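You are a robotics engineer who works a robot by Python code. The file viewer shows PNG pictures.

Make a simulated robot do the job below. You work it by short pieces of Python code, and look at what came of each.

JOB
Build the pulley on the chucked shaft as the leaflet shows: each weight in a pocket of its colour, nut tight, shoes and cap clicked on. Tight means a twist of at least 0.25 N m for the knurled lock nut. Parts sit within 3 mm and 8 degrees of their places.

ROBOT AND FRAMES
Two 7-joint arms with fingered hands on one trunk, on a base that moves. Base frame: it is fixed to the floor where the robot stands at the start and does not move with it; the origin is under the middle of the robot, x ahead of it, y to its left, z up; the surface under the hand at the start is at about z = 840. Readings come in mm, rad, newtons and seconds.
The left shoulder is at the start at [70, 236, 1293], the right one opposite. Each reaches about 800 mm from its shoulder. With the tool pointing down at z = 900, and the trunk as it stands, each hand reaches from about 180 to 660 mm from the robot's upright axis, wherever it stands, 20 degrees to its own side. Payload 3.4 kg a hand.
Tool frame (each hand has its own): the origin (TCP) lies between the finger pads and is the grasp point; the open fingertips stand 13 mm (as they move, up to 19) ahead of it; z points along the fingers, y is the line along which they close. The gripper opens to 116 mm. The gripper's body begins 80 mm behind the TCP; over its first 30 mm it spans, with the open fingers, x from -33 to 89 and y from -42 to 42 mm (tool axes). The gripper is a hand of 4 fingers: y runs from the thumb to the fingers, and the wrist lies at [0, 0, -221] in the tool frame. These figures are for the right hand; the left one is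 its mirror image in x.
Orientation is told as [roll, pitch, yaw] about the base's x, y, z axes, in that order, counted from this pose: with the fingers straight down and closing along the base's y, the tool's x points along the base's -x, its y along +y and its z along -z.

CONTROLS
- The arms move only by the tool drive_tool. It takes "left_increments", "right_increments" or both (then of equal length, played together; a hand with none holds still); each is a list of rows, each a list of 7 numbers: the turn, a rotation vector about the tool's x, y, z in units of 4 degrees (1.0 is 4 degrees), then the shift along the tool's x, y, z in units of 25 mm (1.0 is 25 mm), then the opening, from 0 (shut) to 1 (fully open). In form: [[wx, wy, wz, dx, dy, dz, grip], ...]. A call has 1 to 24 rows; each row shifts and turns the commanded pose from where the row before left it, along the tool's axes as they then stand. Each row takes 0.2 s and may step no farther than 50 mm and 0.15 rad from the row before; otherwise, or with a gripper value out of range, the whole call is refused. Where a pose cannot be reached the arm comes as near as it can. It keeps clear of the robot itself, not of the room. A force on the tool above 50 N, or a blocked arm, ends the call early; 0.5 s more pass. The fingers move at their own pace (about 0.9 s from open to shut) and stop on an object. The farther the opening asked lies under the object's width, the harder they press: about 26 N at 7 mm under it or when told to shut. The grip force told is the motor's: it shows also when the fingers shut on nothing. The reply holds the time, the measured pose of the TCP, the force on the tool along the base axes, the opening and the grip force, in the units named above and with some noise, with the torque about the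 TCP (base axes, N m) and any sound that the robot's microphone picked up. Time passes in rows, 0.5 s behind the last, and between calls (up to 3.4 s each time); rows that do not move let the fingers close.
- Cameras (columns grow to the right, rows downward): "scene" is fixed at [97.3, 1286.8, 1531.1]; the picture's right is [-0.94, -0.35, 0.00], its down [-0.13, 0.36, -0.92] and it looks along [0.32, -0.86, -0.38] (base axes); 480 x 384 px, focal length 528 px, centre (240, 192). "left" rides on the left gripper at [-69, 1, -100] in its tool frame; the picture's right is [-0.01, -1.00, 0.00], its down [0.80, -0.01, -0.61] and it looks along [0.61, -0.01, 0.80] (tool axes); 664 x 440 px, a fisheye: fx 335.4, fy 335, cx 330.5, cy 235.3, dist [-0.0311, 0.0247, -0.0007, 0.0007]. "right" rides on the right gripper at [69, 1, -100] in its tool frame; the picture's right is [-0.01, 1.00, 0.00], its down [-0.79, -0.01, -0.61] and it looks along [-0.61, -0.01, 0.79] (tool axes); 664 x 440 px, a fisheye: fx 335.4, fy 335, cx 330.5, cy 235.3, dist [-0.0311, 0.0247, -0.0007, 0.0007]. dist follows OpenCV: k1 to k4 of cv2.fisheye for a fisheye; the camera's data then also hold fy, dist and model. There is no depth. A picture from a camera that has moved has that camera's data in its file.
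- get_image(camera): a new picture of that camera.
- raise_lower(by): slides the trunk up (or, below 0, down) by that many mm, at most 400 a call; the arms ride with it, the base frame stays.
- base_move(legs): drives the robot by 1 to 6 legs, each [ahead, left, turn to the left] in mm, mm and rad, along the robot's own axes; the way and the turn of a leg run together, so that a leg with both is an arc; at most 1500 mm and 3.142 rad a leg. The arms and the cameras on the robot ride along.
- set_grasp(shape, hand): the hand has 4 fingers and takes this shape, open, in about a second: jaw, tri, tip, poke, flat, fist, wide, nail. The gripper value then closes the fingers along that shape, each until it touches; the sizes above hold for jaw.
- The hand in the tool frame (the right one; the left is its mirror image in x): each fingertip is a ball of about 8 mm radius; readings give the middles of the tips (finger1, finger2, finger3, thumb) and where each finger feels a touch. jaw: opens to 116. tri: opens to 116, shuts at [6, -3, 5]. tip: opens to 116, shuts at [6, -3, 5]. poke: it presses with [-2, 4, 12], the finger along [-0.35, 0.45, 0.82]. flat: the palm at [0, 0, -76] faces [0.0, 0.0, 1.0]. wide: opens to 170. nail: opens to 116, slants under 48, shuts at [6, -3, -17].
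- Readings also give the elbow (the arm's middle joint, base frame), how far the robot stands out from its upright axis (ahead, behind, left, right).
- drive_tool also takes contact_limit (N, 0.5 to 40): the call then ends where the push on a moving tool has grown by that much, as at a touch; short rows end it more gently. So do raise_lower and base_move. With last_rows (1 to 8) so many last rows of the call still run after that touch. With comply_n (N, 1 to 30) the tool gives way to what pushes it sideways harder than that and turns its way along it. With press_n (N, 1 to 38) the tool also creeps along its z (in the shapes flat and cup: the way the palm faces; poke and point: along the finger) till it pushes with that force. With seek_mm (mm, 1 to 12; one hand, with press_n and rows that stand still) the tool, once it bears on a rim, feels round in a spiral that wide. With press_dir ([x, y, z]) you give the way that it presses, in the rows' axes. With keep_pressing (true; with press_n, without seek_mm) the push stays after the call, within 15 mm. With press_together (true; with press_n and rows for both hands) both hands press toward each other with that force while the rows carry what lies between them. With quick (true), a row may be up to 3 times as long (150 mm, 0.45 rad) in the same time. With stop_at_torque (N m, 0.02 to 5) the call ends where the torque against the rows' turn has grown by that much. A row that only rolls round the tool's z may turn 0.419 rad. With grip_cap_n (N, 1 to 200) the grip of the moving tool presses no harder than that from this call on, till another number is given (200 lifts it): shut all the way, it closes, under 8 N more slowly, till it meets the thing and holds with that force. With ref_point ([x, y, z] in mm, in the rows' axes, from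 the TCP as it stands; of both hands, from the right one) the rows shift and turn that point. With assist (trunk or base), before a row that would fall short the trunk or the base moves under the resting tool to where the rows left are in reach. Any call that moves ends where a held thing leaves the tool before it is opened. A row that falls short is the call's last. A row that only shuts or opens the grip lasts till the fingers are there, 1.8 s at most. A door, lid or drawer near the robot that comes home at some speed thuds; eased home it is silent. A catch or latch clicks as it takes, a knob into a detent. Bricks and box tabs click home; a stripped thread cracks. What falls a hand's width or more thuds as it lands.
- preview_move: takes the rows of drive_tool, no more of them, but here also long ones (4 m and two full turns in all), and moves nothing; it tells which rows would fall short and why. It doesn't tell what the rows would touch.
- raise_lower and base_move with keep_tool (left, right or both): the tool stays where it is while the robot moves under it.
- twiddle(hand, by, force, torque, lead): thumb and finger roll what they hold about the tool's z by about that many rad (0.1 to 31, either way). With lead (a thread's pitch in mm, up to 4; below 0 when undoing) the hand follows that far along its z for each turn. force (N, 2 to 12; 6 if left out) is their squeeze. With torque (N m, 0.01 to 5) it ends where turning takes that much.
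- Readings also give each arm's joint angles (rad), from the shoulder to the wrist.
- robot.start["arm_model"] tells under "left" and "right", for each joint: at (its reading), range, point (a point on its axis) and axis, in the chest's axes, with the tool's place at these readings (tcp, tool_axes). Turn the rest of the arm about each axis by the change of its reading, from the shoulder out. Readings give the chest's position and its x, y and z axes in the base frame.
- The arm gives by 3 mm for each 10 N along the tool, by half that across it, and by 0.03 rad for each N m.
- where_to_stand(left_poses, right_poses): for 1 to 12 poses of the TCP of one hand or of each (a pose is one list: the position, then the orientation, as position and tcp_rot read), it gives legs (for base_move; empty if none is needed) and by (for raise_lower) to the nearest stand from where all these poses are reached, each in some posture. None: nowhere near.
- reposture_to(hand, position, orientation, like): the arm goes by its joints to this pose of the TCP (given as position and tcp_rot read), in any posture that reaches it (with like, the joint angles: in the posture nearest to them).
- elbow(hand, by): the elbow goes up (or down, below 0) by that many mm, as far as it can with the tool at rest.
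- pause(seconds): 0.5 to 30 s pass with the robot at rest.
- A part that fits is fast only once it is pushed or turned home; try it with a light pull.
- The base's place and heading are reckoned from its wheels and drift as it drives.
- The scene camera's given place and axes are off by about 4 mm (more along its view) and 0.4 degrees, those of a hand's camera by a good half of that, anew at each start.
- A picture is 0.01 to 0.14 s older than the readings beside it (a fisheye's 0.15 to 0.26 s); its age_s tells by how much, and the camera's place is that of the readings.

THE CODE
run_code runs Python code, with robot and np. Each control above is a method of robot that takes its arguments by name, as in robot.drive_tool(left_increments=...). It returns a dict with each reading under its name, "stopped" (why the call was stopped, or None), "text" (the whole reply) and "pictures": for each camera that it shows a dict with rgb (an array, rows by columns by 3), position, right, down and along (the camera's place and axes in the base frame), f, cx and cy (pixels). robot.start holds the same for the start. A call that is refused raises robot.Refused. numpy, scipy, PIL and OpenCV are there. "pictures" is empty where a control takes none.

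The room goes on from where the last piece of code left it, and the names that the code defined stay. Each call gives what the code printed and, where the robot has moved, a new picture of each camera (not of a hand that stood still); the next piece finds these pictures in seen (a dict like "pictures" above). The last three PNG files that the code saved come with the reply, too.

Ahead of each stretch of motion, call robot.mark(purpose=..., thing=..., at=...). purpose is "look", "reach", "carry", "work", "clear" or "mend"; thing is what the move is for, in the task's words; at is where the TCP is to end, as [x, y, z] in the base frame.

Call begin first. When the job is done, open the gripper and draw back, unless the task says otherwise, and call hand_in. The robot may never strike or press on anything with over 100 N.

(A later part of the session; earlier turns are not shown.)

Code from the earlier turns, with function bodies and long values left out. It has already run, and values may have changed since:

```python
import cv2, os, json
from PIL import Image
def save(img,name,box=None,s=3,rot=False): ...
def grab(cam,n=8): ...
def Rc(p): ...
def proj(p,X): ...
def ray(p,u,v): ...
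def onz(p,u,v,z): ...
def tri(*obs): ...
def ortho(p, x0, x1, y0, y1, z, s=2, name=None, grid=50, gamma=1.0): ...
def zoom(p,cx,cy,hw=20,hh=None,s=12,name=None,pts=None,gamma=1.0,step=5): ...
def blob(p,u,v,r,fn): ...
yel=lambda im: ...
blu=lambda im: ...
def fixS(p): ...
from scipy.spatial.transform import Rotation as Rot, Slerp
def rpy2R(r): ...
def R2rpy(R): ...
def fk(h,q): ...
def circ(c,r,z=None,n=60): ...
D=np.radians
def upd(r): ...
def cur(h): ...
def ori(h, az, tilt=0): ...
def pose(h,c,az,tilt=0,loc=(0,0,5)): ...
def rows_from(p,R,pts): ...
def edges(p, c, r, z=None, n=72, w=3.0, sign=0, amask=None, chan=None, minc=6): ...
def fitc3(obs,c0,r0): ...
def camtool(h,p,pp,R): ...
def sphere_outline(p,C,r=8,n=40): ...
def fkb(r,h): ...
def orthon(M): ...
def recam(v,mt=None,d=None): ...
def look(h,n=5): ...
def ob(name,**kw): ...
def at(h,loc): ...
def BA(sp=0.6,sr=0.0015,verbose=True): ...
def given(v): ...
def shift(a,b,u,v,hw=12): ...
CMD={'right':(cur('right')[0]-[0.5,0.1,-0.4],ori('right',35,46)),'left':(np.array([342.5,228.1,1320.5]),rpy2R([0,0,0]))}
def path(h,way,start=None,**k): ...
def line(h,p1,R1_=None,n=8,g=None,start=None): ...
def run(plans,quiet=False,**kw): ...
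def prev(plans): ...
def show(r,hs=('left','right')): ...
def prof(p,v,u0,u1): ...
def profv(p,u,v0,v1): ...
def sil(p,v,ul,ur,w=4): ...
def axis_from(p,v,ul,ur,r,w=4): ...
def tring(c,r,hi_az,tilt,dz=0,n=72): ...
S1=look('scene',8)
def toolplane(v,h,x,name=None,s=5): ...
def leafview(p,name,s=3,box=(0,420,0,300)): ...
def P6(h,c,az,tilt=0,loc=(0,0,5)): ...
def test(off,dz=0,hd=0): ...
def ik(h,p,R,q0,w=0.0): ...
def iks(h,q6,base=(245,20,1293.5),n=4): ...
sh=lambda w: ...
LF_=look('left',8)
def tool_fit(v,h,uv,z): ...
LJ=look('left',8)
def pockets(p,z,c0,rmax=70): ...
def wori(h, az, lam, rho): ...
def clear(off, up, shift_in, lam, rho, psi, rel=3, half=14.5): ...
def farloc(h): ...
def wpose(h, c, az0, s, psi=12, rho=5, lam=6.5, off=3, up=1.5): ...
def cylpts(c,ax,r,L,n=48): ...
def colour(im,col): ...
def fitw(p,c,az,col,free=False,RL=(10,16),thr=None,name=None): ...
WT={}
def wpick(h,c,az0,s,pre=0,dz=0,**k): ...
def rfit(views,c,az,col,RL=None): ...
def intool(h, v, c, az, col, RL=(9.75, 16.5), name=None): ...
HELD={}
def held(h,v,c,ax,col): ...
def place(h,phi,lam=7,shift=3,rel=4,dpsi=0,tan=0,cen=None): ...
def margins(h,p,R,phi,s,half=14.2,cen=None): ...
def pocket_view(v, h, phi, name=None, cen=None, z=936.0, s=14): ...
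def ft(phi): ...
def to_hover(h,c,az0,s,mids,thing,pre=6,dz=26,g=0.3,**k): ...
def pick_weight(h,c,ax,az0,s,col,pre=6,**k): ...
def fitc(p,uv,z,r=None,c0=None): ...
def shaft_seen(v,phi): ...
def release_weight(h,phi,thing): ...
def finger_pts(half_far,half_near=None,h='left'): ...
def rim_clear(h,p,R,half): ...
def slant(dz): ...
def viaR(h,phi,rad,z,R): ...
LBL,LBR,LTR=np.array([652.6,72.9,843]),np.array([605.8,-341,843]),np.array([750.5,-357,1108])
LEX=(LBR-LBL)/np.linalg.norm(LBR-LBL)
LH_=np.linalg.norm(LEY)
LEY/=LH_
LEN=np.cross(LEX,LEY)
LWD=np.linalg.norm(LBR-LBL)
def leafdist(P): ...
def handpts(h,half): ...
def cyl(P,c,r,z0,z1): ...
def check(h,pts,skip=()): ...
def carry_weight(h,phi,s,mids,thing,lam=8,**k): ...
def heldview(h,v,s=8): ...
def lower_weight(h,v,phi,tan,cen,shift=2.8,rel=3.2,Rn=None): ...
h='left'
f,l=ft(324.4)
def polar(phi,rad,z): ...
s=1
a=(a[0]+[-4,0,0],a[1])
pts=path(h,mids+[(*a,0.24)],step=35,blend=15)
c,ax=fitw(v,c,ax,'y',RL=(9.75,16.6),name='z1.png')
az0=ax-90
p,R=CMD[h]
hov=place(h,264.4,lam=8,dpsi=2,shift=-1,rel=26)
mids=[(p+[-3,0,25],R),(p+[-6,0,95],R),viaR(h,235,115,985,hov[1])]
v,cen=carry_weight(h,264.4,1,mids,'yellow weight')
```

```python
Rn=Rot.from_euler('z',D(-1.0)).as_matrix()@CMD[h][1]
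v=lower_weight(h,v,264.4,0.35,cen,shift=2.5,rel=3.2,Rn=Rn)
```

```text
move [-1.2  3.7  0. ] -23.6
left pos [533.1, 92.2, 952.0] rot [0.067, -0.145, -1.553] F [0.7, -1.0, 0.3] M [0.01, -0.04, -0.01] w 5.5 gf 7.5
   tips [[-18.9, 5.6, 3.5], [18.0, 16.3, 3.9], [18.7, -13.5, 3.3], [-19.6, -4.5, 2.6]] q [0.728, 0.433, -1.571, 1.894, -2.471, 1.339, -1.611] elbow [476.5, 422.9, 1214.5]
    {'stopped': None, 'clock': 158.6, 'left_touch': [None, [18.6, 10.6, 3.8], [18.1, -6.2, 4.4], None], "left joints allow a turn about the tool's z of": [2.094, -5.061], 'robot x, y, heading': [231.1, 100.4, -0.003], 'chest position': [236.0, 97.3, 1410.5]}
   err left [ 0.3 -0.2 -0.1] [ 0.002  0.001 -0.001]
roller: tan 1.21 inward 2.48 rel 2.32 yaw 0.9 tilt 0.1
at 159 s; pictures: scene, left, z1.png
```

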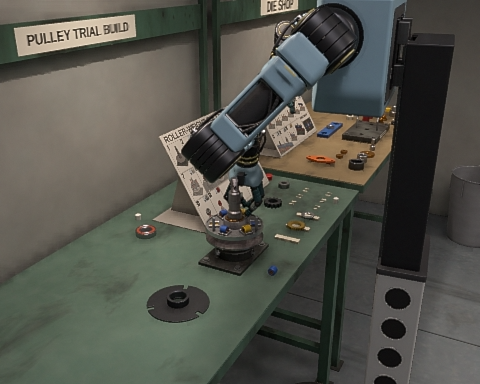

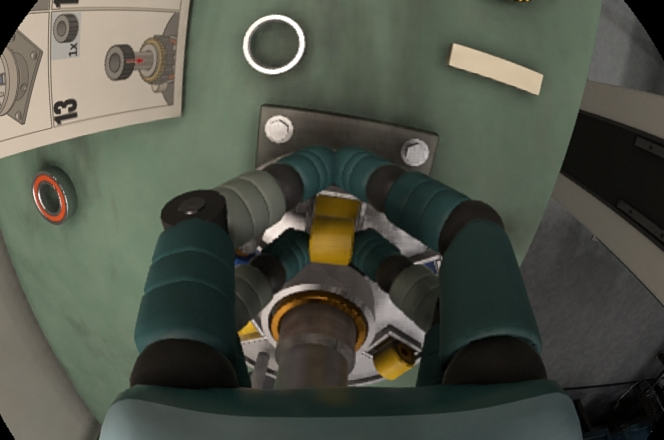

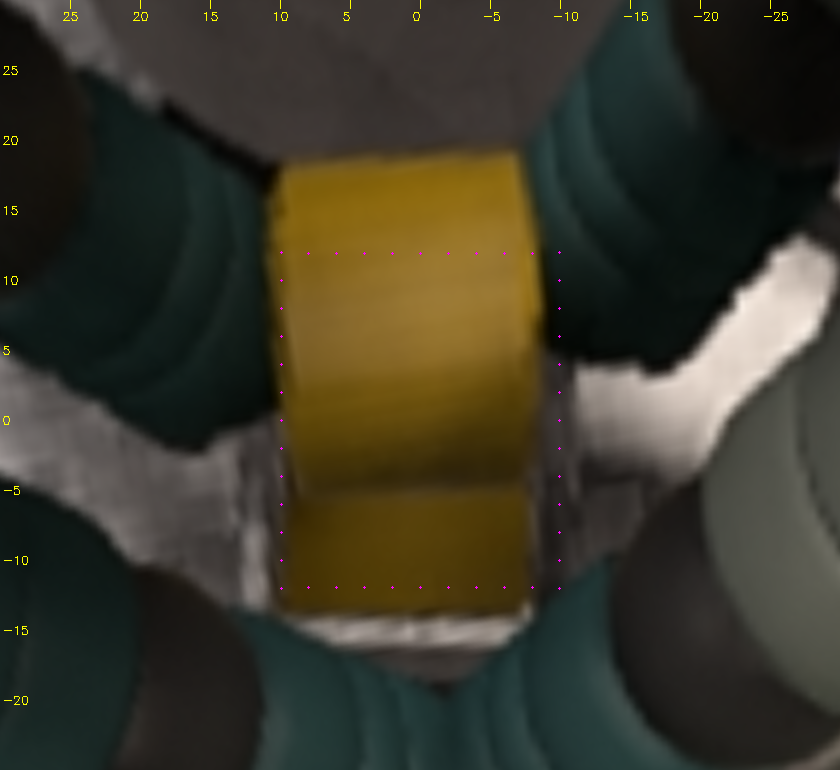

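```python
v=release_weight(h,264.4,'yellow weight')
p,R=CMD[h]; f,l=ft(264.4)
c,ax=WT['b1']; s=-1; az0=ax-90
a=wpick(h,c,az0,s,pre=6,dz=26,up=2)
mids=[(p+[0,0,18],R,0.17),(p-8*f+[0,0,42],R,0.17),(polar(225,100,1000),ori(h,50,3),0.24),(polar(185,130,985),ori(h,5,0),0.24),(a[0]+[-4,0,55],a[1],0.24)]
pts=path(h,mids+[(*a,0.24)],step=35,blend=15); check(h,pts[3:]); print(a[0]); prev({h:pts})
check(h,[(*wpick(h,c,az0,s,pre=6,up=2),0.24)])
```

```text
None [-0.3, -0.1, 0.5] None
clear 17 {'shaft': (33.6, 0), 'shaft2': (35.4, 0), 'sheaves': (29.9, 16), 'wts': (30.4, 0), 'pin': (30.1, 16), 'leaflet': (169.3, 0), 'table': (28.0, 16)}
[407.15487096 211.36977791 887.1266683 ]
every row is in reach
left fingertips at the last pose, as now bent (base frame): [[384.0, 202.0, 885.0], [419.0, 190.0, 876.0], [431.0, 224.0, 880.0], [396.0, 236.0, 887.0]]
clear 1 {'shaft': (37.8, 0), 'shaft2': (41.8, 0), 'sheaves': (21.6, 0), 'wts': (20.6, 0), 'pin': (13.6, 0), 'leaflet': (243.6, 0), 'table': (2.0, 0)}
at 160 s; pictures: scene, left, z2.png
```

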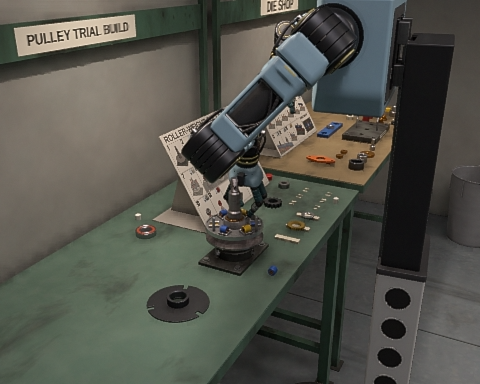

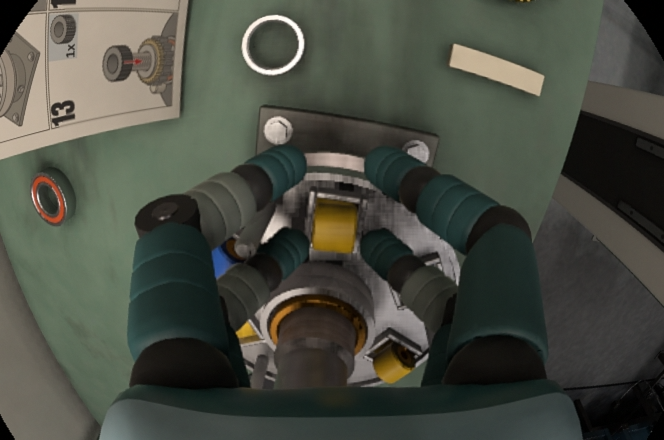

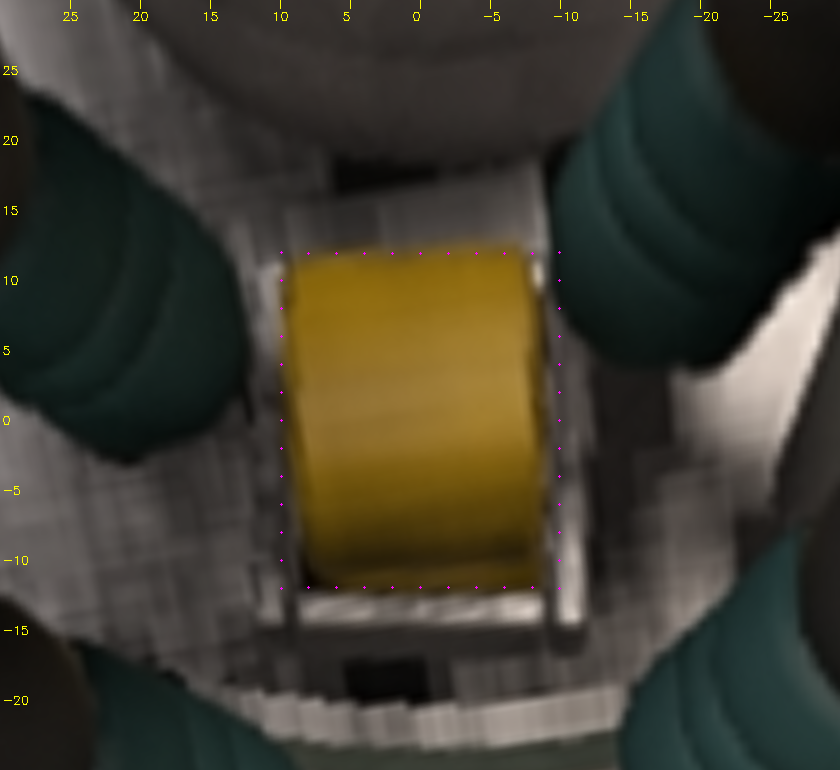

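```python
robot.mark(purpose='reach',thing='blue weight',at=list(wpick(h,c,az0,s,pre=6,up=2)[0]))
r=run({h:pts}); v=look(h,6); c,ax=fitw(v,c,ax,'b',RL=(9.75,16.6),name='z1.png')
```

```text
left pos [409.7, 212.0, 888.2] rot [-0.065, -0.219, 2.814] F [-0.1, 0.3, 0.8] M [0.01, 0.02, 0.01] w 27.6 gf 0.1
   tips [[-19.0, 20.9, 4.9], [19.2, 22.5, 5.3], [18.6, -22.1, 3.7], [-20.0, -21.9, 5.2]] q [1.326, 0.15, -2.543, 1.943, -2.056, 0.836, -3.009] elbow [562.4, 361.6, 1322.8]
    {'stopped': None, 'clock': 164.8, "left joints allow a turn about the tool's z of": [0.0, -6.283], 'robot x, y, heading': [231.1, 100.4, -0.003], 'chest position': [235.3, 97.0, 1413.5]}
   err left [2.5 0.6 1.1] [-0.     0.004  0.001]
weight [421.8  208.89] axis 84.4 [] res 0.13
at 165 s; pictures: scene, left, z1.png
```

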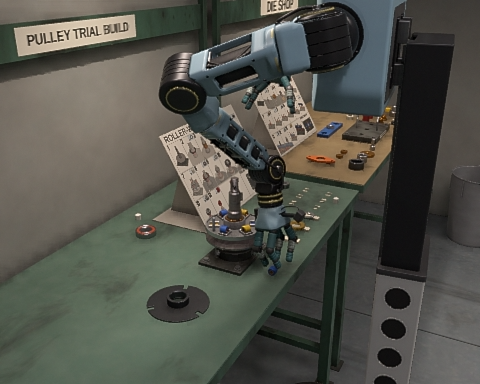

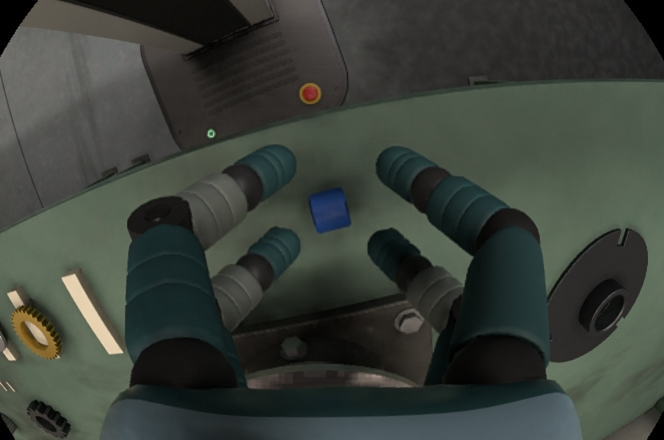

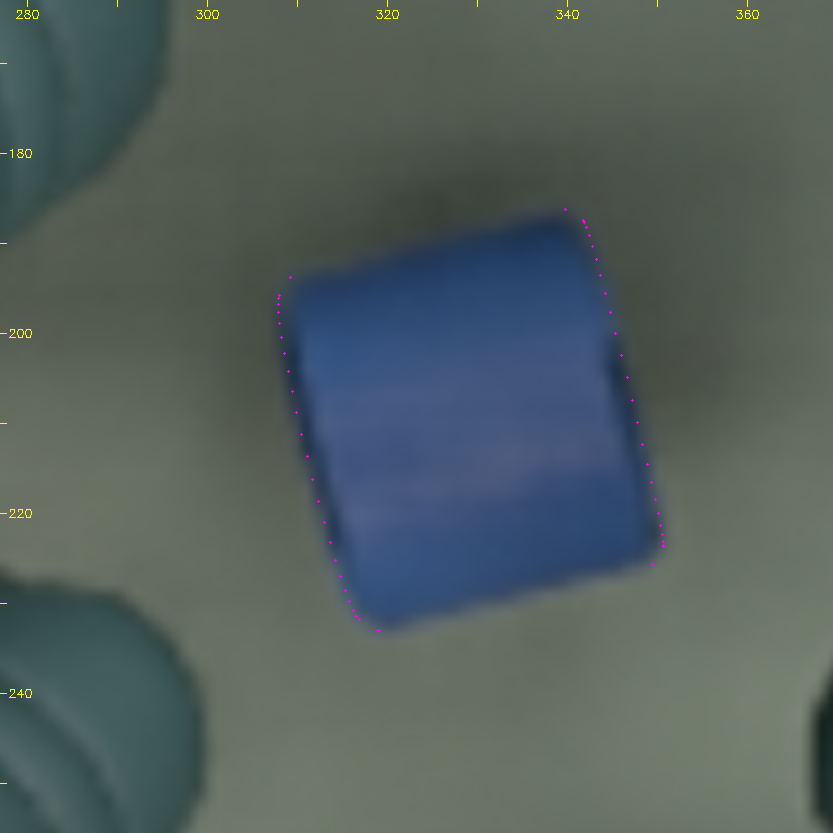

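```python
az0=ax-90
v=pick_weight(h,c,ax,az0,-1,'b'); Image.fromarray(heldview(h,v)).save('z1.png')
```

```text
weight [418.34 210.14] axis 87.1 [] res 0.43
stop None left to go [-0.9  0.5  0.7]
left pos [405.8, 214.4, 859.9] rot [-0.067, -0.219, 2.841] F [-0.7, -0.5, 0.3] M [0.0, 0.0, 0.02] w 4.8 gf 7.5
   tips [[-18.6, 5.7, 4.5], [19.0, 14.5, 4.2], [19.0, -15.0, 4.1], [-19.0, -5.0, 4.4]] q [1.25, 0.136, -2.56, 1.84, -2.068, 0.799, -3.016] elbow [554.2, 356.8, 1304.3]
    {'stopped': None, 'clock': 168.2, 'left_mean force': [-0.24, -0.55, 1.03], 'left_touch': [None, [17.3, 9.3, 4.6], [19.3, -8.6, 4.4], None], 'right_mean force': [0.0, -0.02, 0.13], "left joints allow a turn about the tool's z of": [0.0, -6.283], 'robot x, y, heading': [231.1, 100.4, -0.003], 'chest position': [235.2, 97.3, 1413.5]}
   err left [ 0.3  1.5 -0.2] [0.001 0.003 0.   ]
weight [419.51 210.92] axis 81.5 [] res 0.51
in tool [15.72 -0.35  5.66] [ 0.148  0.984 -0.099]
at 168 s; pictures: scene, left, z1.png
```

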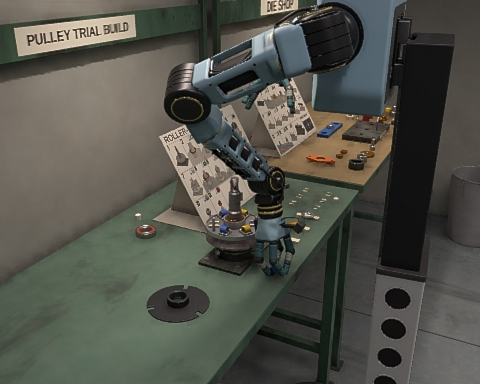

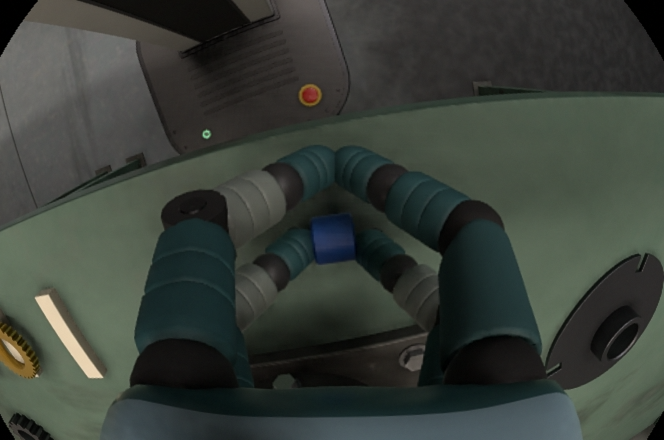

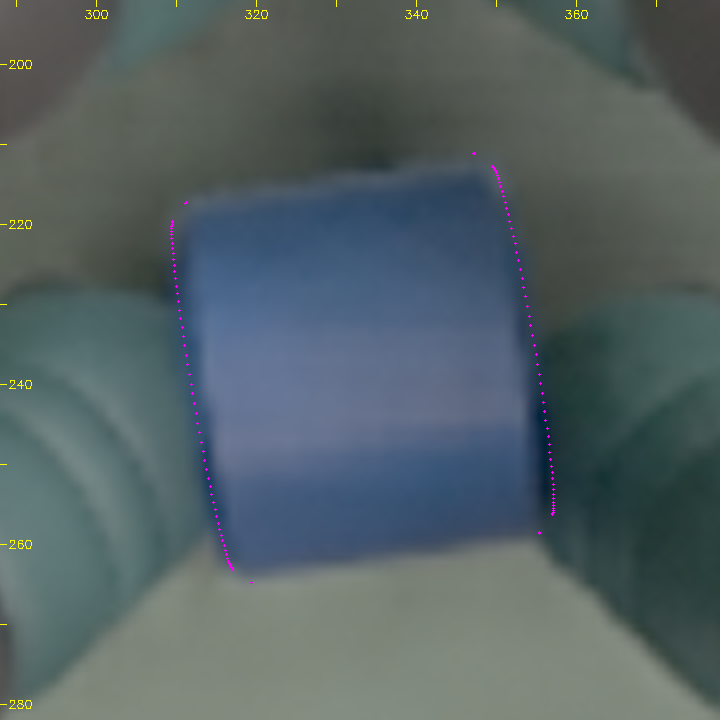

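```python
a_=np.array([0.105,0.99,-0.085]); HELD[h]=(HELD[h][0],a_/np.linalg.norm(a_))
p,R=CMD[h]; hov=place(h,204.4,lam=8,dpsi=-2,shift=-1,rel=26)
mids=[(p+[0,0,25],R),(p+[0,-5,95],R),viaR(h,190,110,990,hov[1])]
v,cen=carry_weight(h,204.4,-1,mids,'blue weight'); Image.fromarray(heldview(h,v)).save('z2.png')
```

```text
pin 3.0 palm 2.2 tip-low 5.5
clear 12 {'shaft': (11.6, 11), 'shaft2': (20.2, 11), 'sheaves': (22.1, 11), 'wts': (7.1, 11), 'pin': (5.6, 11), 'leaflet': (190.1, 11), 'table': (17.5, 0)}
left pos [480.0, 131.5, 974.4] rot [-0.068, -0.149, -2.86] F [-0.5, -0.6, -0.1] M [0.03, -0.01, 0.03] w 4.7 gf 7.3
   tips [[-18.6, 5.7, 4.5], [19.0, 14.5, 4.2], [18.6, -13.8, 4.1], [-19.2, -5.5, 3.3]] q [1.463, 0.213, -2.227, 1.963, -1.791, 0.983, -2.632] elbow [573.3, 370.2, 1367.1]
    {'stopped': None, 'clock': 171.3, 'left_touch': [None, [17.6, 9.1, 5.5], [18.8, -9.8, 3.9], None], "left joints allow a turn about the tool's z of": [0.349, -6.283], 'robot x, y, heading': [231.1, 100.4, -0.003], 'chest position': [235.5, 97.0, 1413.5]}
   err left [ 1.2  1.5 -0.3] [-0.002  0.001 -0.003]
roller: tan 0.85 inward 0.67 rel 25.71 yaw -2.2 tilt -0.1
shaft (array([540.76, 157.93,  18.  ]), np.float64(0.11), 26) tan 1.20 inward 2.26
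shaft (array([539.86, 157.28,  22.  ]), np.float64(0.29), 44) tan 0.98 inward 1.17
at 171 s; pictures: scene, left, z1.png, z2.png
```

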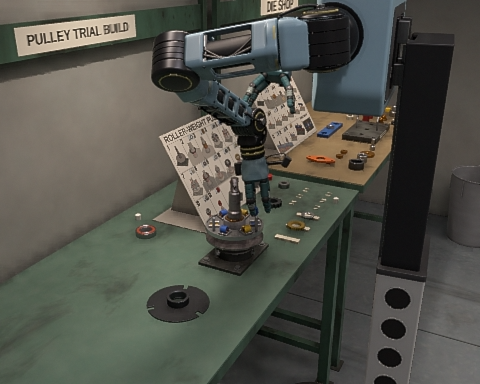

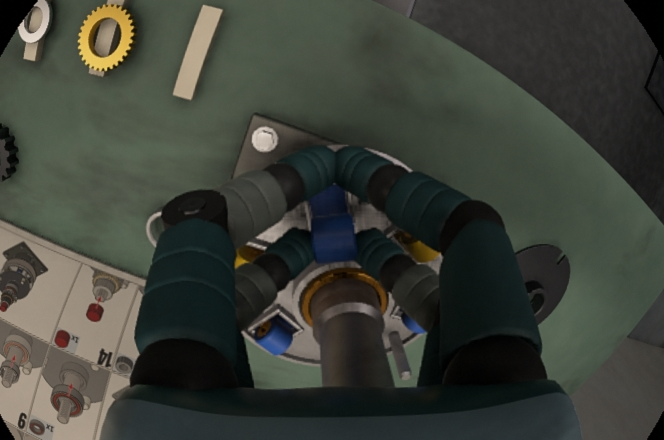

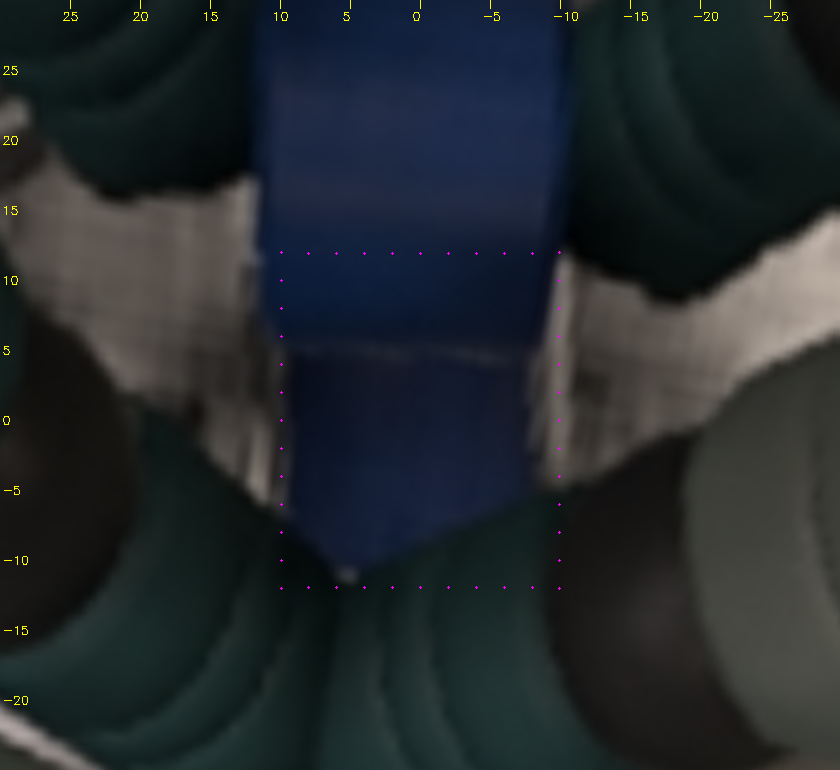

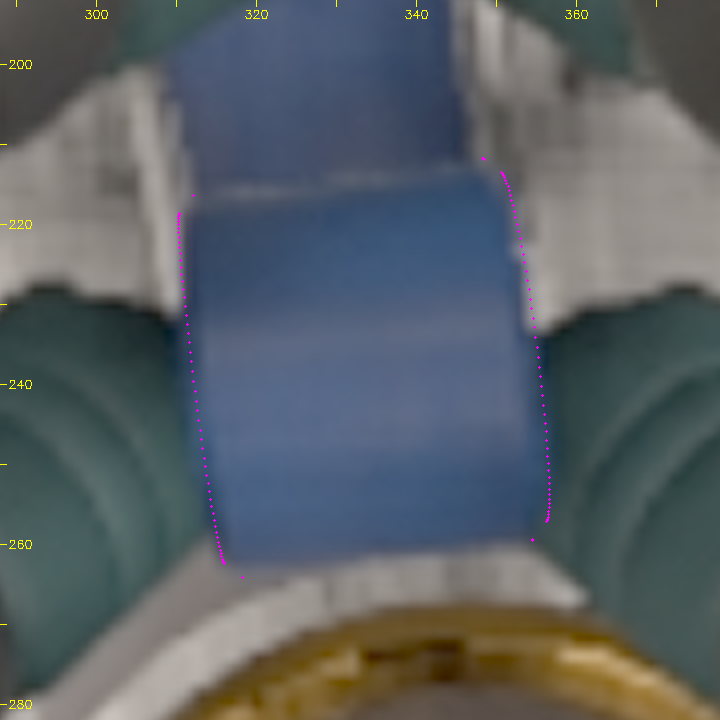

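```python
v=lower_weight(h,v,204.4,1.0,cen,shift=2.0,rel=3.4)
```

```text
move [2.7 1.4 0. ] -22.3
left pos [482.4, 132.5, 952.4] rot [-0.068, -0.149, -2.86] F [-0.5, 0.0, -0.8] M [-0.04, 0.02, 0.05] w 4.7 gf 6.6
   tips [[-18.6, 5.7, 4.5], [19.0, 14.5, 4.2], [18.6, -13.8, 4.1], [-19.2, -5.5, 3.3]] q [1.414, 0.199, -2.257, 1.899, -1.819, 0.951, -2.653] elbow [567.2, 371.6, 1353.9]
    {'stopped': None, 'clock': 173.6, 'left_touch': [None, [18.8, 8.8, 5.7], [18.4, -8.9, 4.2], None], "left joints allow a turn about the tool's z of": [0.349, -6.283], 'robot x, y, heading': [231.1, 100.4, -0.003], 'chest position': [235.5, 97.1, 1413.5]}
   err left [0.9 1.1 0. ] [-0.002  0.001 -0.003]
roller: tan 0.77 inward 3.27 rel 3.71 yaw -2.2 tilt -0.1
at 174 s; pictures: scene, left, z1.png
```

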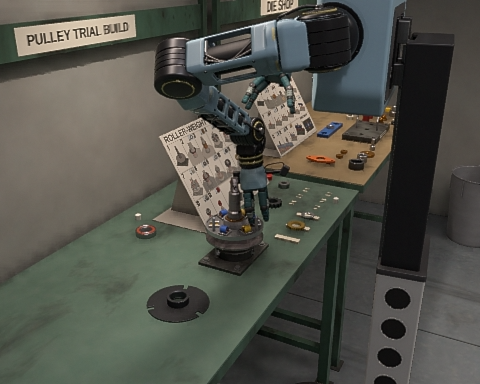

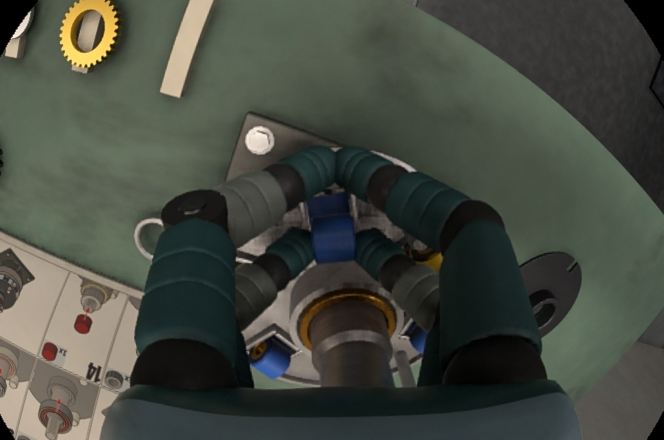

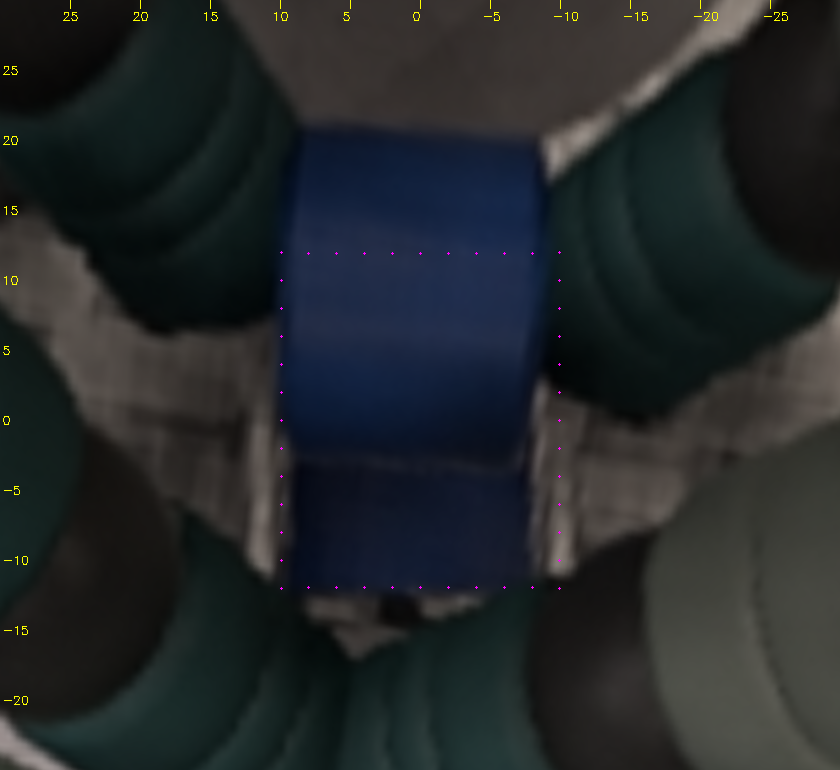

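```python
v=release_weight(h,204.4,'blue weight'); vL5=v; vr=look('right',6); Image.fromarray(np.clip(vr['f32'],0,255).astype(np.uint8)).save('z1.png')
```

```text
None [0.2, 0.1, 0.0] None
at 175 s; pictures: scene, left, z2.png, z1.png
```

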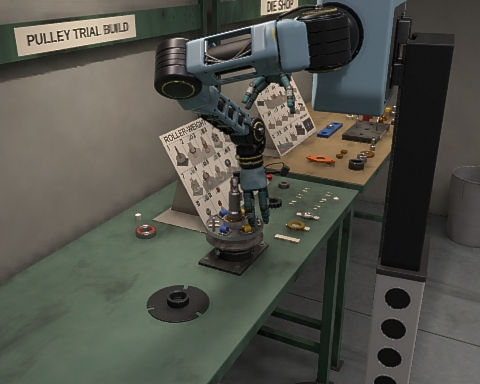

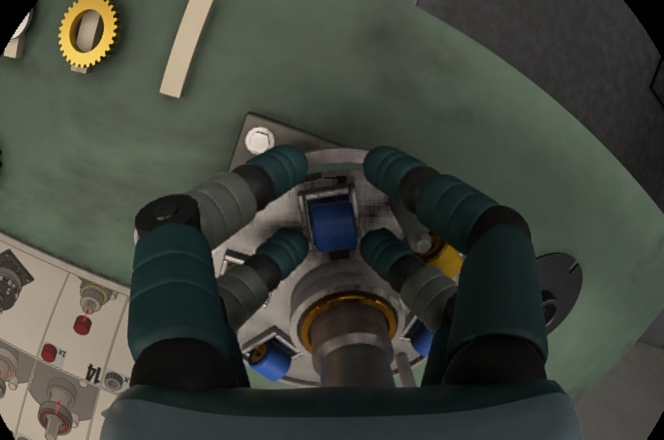

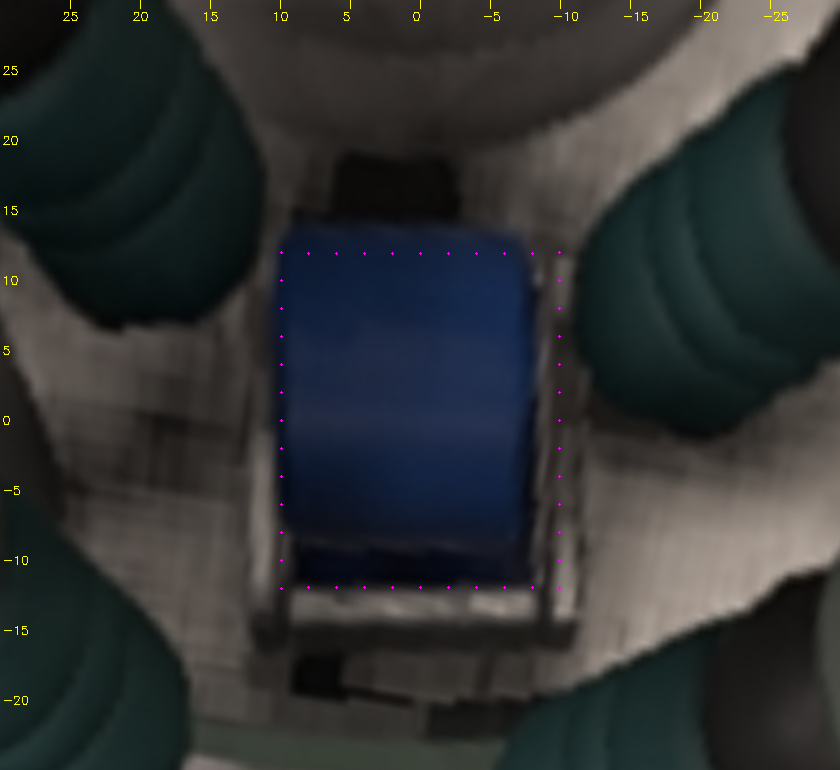

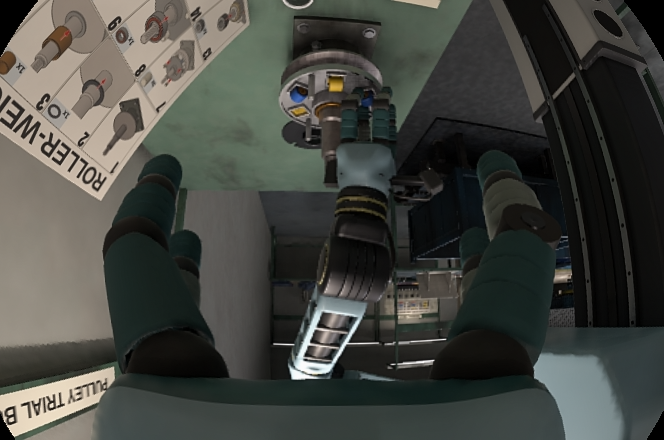

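```python
zoom(S1,175,185,60,55,8,'z1.png',gamma=0.7,step=10)
Image.fromarray(cv2.resize(np.clip(LJ['f32'],0,255).astype(np.uint8),None,fx=1.6,fy=1.6,interpolation=cv2.INTER_CUBIC)).save('z2.png')
Image.fromarray(cv2.resize(np.clip(LF_['f32'],0,255).astype(np.uint8),None,fx=1.6,fy=1.6,interpolation=cv2.INTER_CUBIC)).save('z3.png')
print(LBL,LEX,LEY,LEN,LWD,LH_)
print(robot.start['text'][:1500])
```

```text
[652.6  72.9 843. ] [-0.11235484 -0.99366815  0.        ] [ 0.478442   -0.05409781  0.87645119] [-0.87090163  0.09847354  0.48149072] 416.5374532980197 302.35568636831937
clock: 0.0
left_position: [342.5, 228.1, 1320.7]
left_tcp_rot: [0.0, 0.0, -0.001]
left_wrist_force: [0.4, 0.3, 0.7]
left_moment: [-0.01, 0.0, 0.0]
left_width: 115.8
left_grasp_force: 0.1
left_shape: jaw
left_fingertips: [[-19.3, 66.5, 4.8], [19.4, 66.2, 4.6], [19.6, -65.7, 5.3], [-18.7, -66.6, 5.3]]
left_joint angles: [-0.061, 2.356, 0.654, 1.969, -0.644, 1.648, -0.833]
left_elbow: [103.8, 418.8, 1498.5]
right_position: [471.9, -171.4, 1328.3]
right_tcp_rot: [0.001, 0.0, -0.001]
right_wrist_force: [0.5, 0.1, 0.5]
right_moment: [0.0, -0.01, 0.0]
right_width: 115.6
right_grasp_force: 0.1
right_shape: jaw
right_fingertips: [[18.9, 66.1, 5.2], [-18.3, 66.1, 5.4], [-19.4, -65.5, 5.5], [19.2, -65.8, 4.7]]
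right_joint angles: [2.072, 0.599, -1.463, 1.398, 1.943, -2.011, -0.663]
right_elbow: [280.4, -366.3, 1410.7]
trunk travel left (down, up): [-800.0, 140.0]
robot x, y, heading: [0.5, -1.8, 0.002]
stands out: [522.0, 263.0, 495.0, 435.0]
chest position: [3.0, 0.4, 1293.5]
chest axes: [[1.0, 0.0, -0.0023], [0.0, 1.0, -0.0002], [0.0023, 0.0002, 1.0]]
at 175 s; pictures: z1.png, z2.png, z3.png
```

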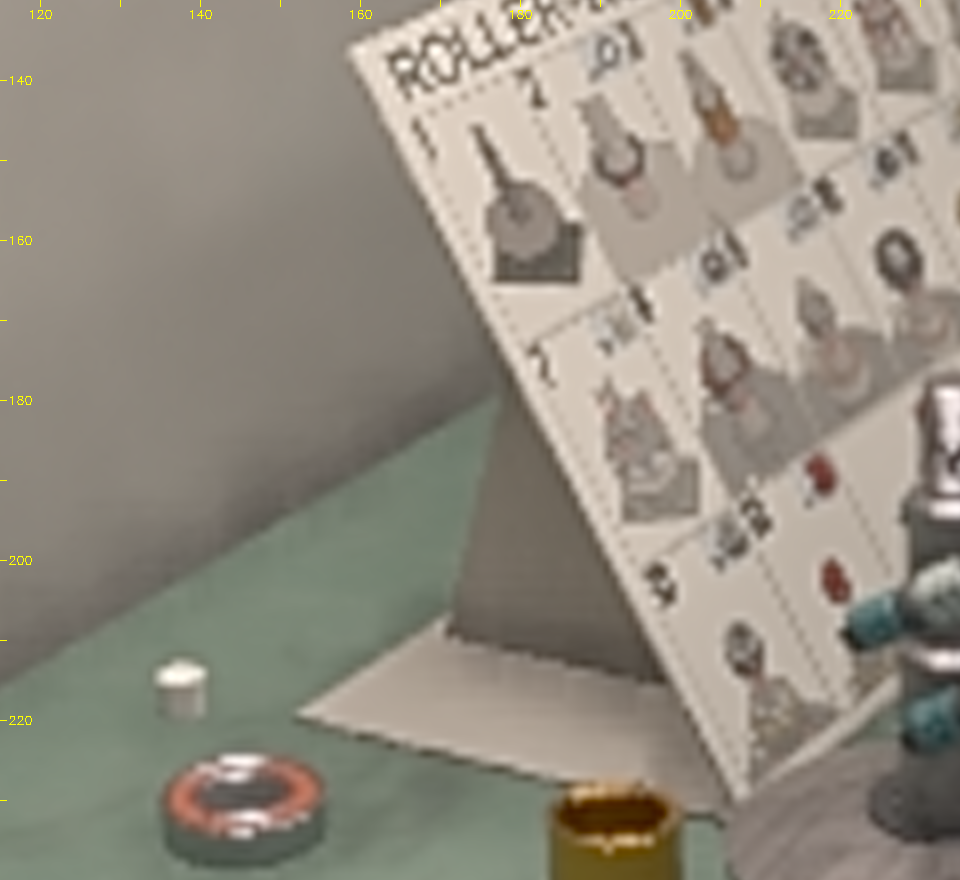

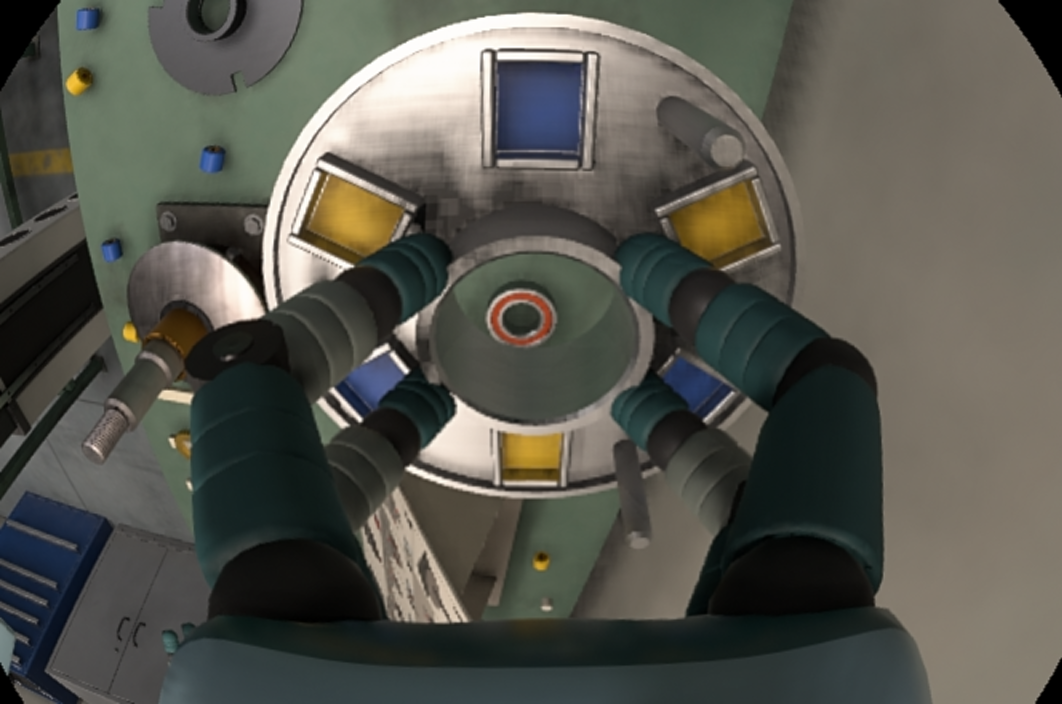

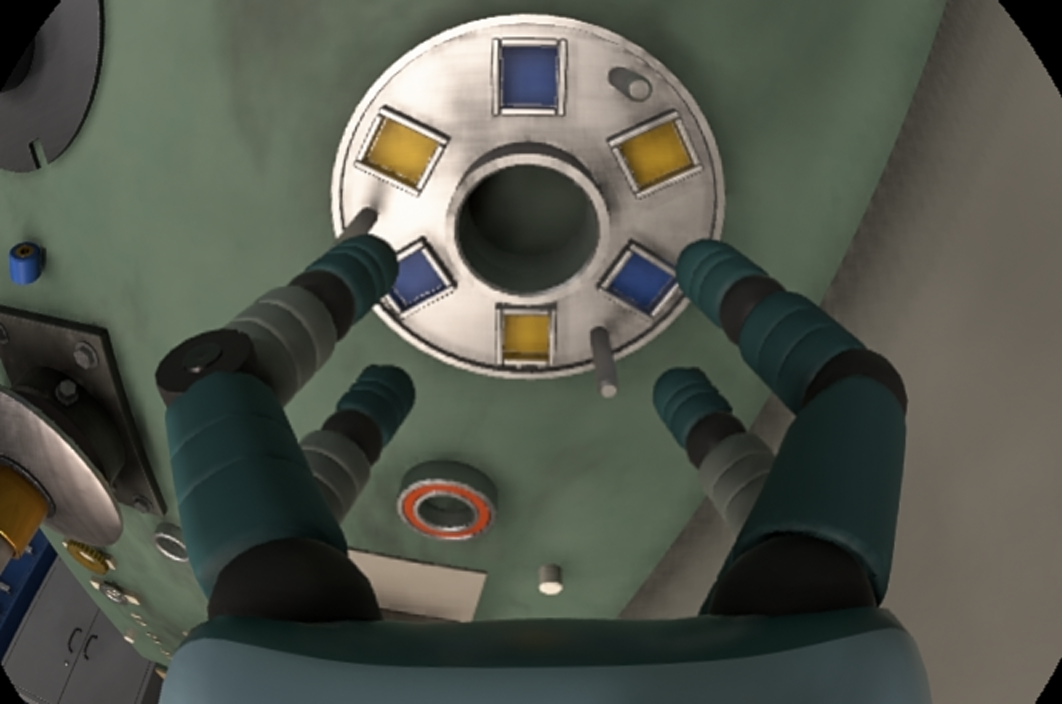

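```python
zoom(LJ,315,350,65,45,8,'z1.png',gamma=0.55,step=10)
for uv in [(171,209),(197,215),(152.5,219),(170,207.5)]: print(uv,onz(S1,*uv,843).round(1))
# back edge of the wedge: intersect with its side plane
A_=onz(S1,171,209,843); 
def onplane(p,u,v,p0,n):
    d=ray(p,u,v); return p['position']+d*((p0-p['position'])@n)/(d@n)
for uv in [(178,175),(174.5,192)]: print(uv,onplane(S1,*uv,A_,LEX).round(1))
for k in ['LA','LB','LC','LI','L0','R0']:
    q=globals()[k]; print(k,proj(q,np.array([[852.5,-224,851.],[868,-345,850]])).round())
```

```text
(171, 209) [829.7 -42.1 843. ]
(197, 215) [734.7 -29.9 843. ]
(152.5, 219) [848.7  41.1 843. ]
(170, 207.5) [837.9 -51.2 843. ]
(178, 175) [796.7 -38.4 962.4]
(174.5, 192) [812.9 -40.2 903.8]
LA [[617. -27.]
 [654. -13.]]
LB [[626.  -8.]
 [670.   9.]]
LC [[ 751. -178.]
 [ 813. -162.]]
LI [[303. 451.]
 [308. 465.]]
L0 [[ 587. -153.]
 [ 633. -134.]]
R0 [[307. 239.]
 [254. 245.]]
at 175 s; pictures: z1.png
```

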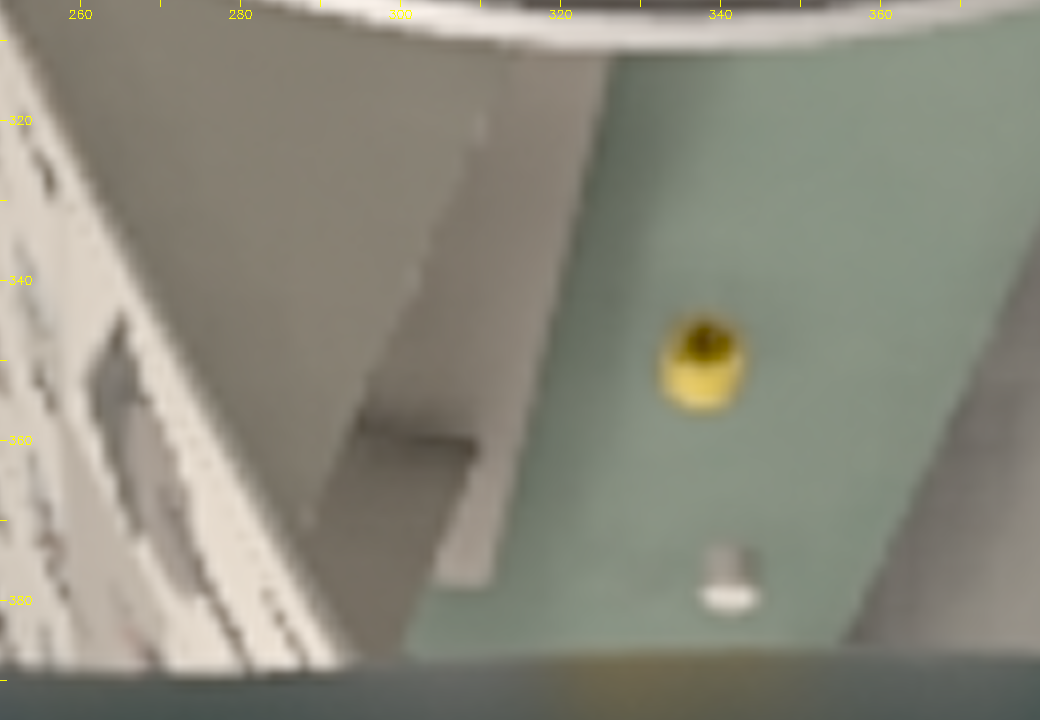

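```python
S=look('scene',6)
zoom(S,370,260,110,124,4,'z1.png',gamma=0.6,step=10)
zoom(vr,540,180,124,180,3,'z2.png',gamma=0.5,step=10)
for y in (165,):
    for z in (600,780,841,900,1100):
        print(z,[proj(S,np.array([x,y,z],float)).round() for x in (171,121,71,21)])
```

```text
600 [array([369., 364.]), array([389., 368.]), array([410., 373.]), array([431., 378.])]
780 [array([375., 305.]), array([397., 309.]), array([419., 313.]), array([441., 318.])]
841 [array([378., 283.]), array([400., 287.]), array([422., 291.]), array([445., 295.])]
900 [array([380., 262.]), array([402., 265.]), array([425., 269.]), array([449., 273.])]
1100 [array([389., 182.]), array([413., 185.]), array([438., 188.]), array([463., 191.])]
at 175 s; pictures: z1.png, z2.png
```

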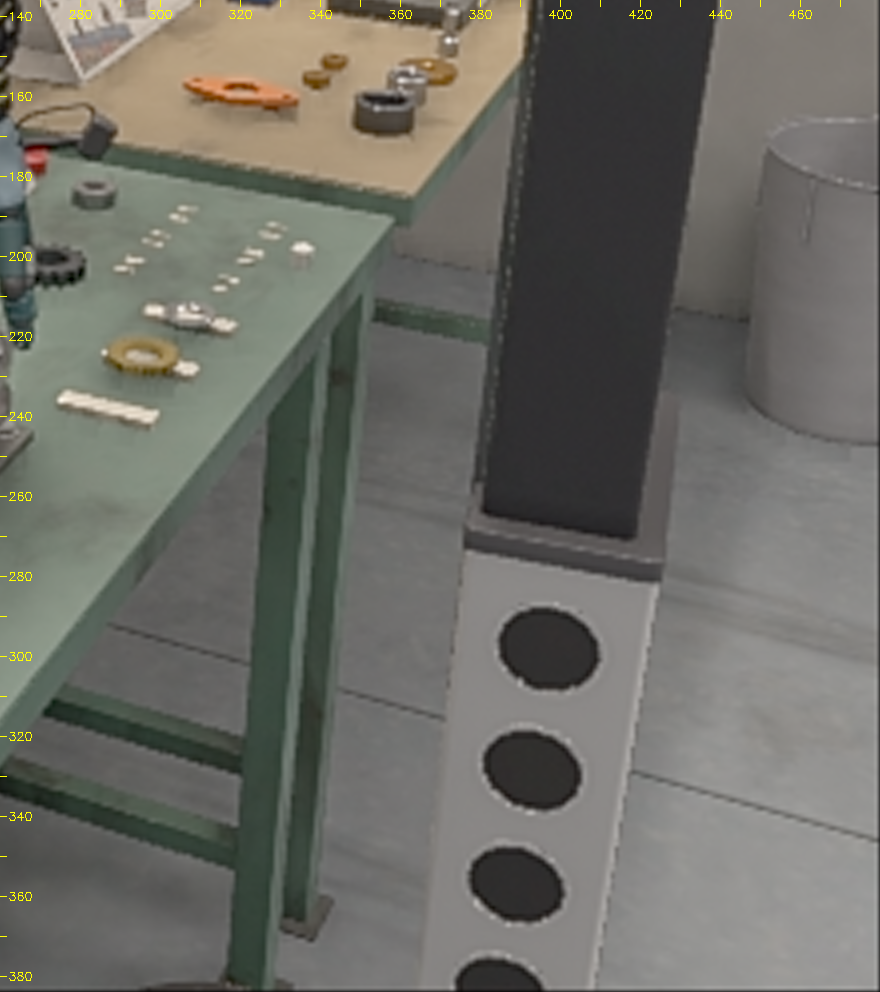

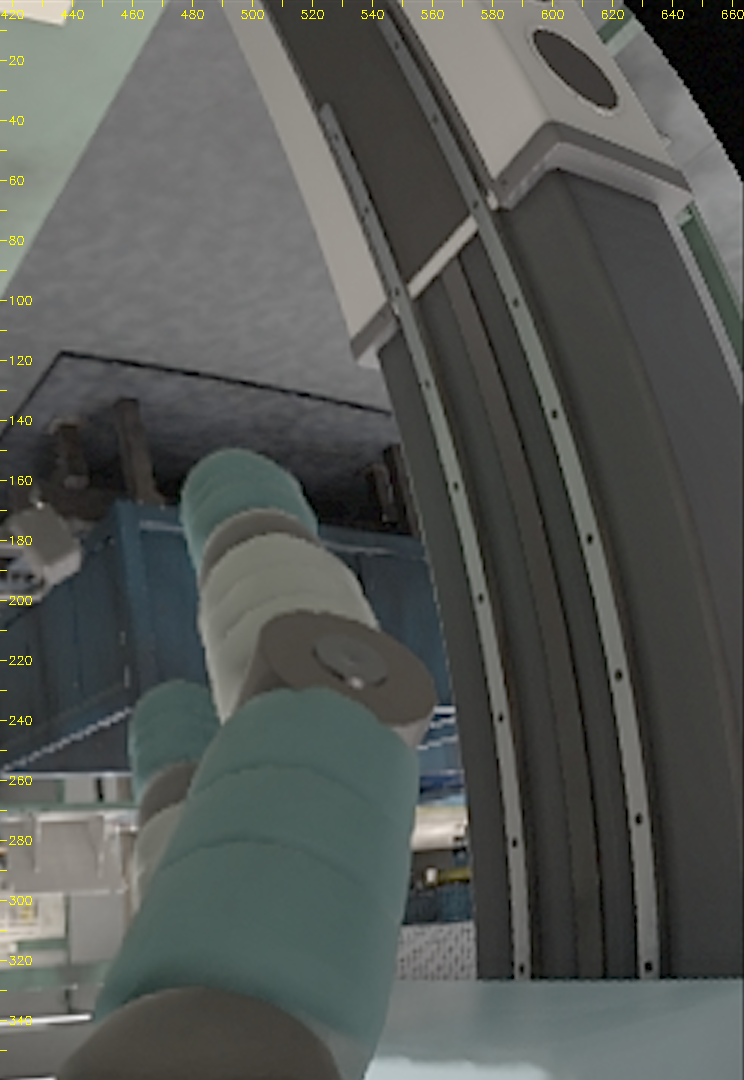

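```python
X,e=tri((S,376.5,267.5),(vr,535.5,122)); print(X,e)
print(onz(vr,602,46,X[2]),onz(vr,647,65,X[2]),onz(S,425.5,276.5,X[2]))
for uv in [(336,371),(343,361),(331,368)]: print('foot2',onz(S,*uv,0))
print('corner',onz(S,358,190,841), onz(S,363,185,841))
for uv in [(324,384),(327,384)]: print('foot1',onz(S,*uv,5))
vb=seen.get('left'); 
print([proj(S,np.array([335,-370,z],float)).round() for z in (0,200,400,800)])
```

```text
[173.1855476  202.98519257 906.45999571] [2.63, 2.63]
[177.93693868 -11.08978886 906.45999571] [ 70.51208023  -9.5190855  906.45999571] [ 69.26295821 208.03487191 906.45999571]
foot2 [ 339.35281607 -465.25366073    0.        ]
foot2 [ 323.28229438 -535.62187681    0.        ]
foot2 [ 362.3324807  -475.80079657    0.        ]
corner [ 306.52057744 -399.53364402  841.        ] [ 297.38055549 -450.71024152  841.        ]
foot1 [ 369.08719848 -369.39978502    5.        ]
foot1 [ 357.86244472 -373.53265796    5.        ]
[array([332., 387.]), array([336., 346.]), array([339., 302.]), array([347., 203.])]
at 175 s; pictures: none, as the robot has not moved
```

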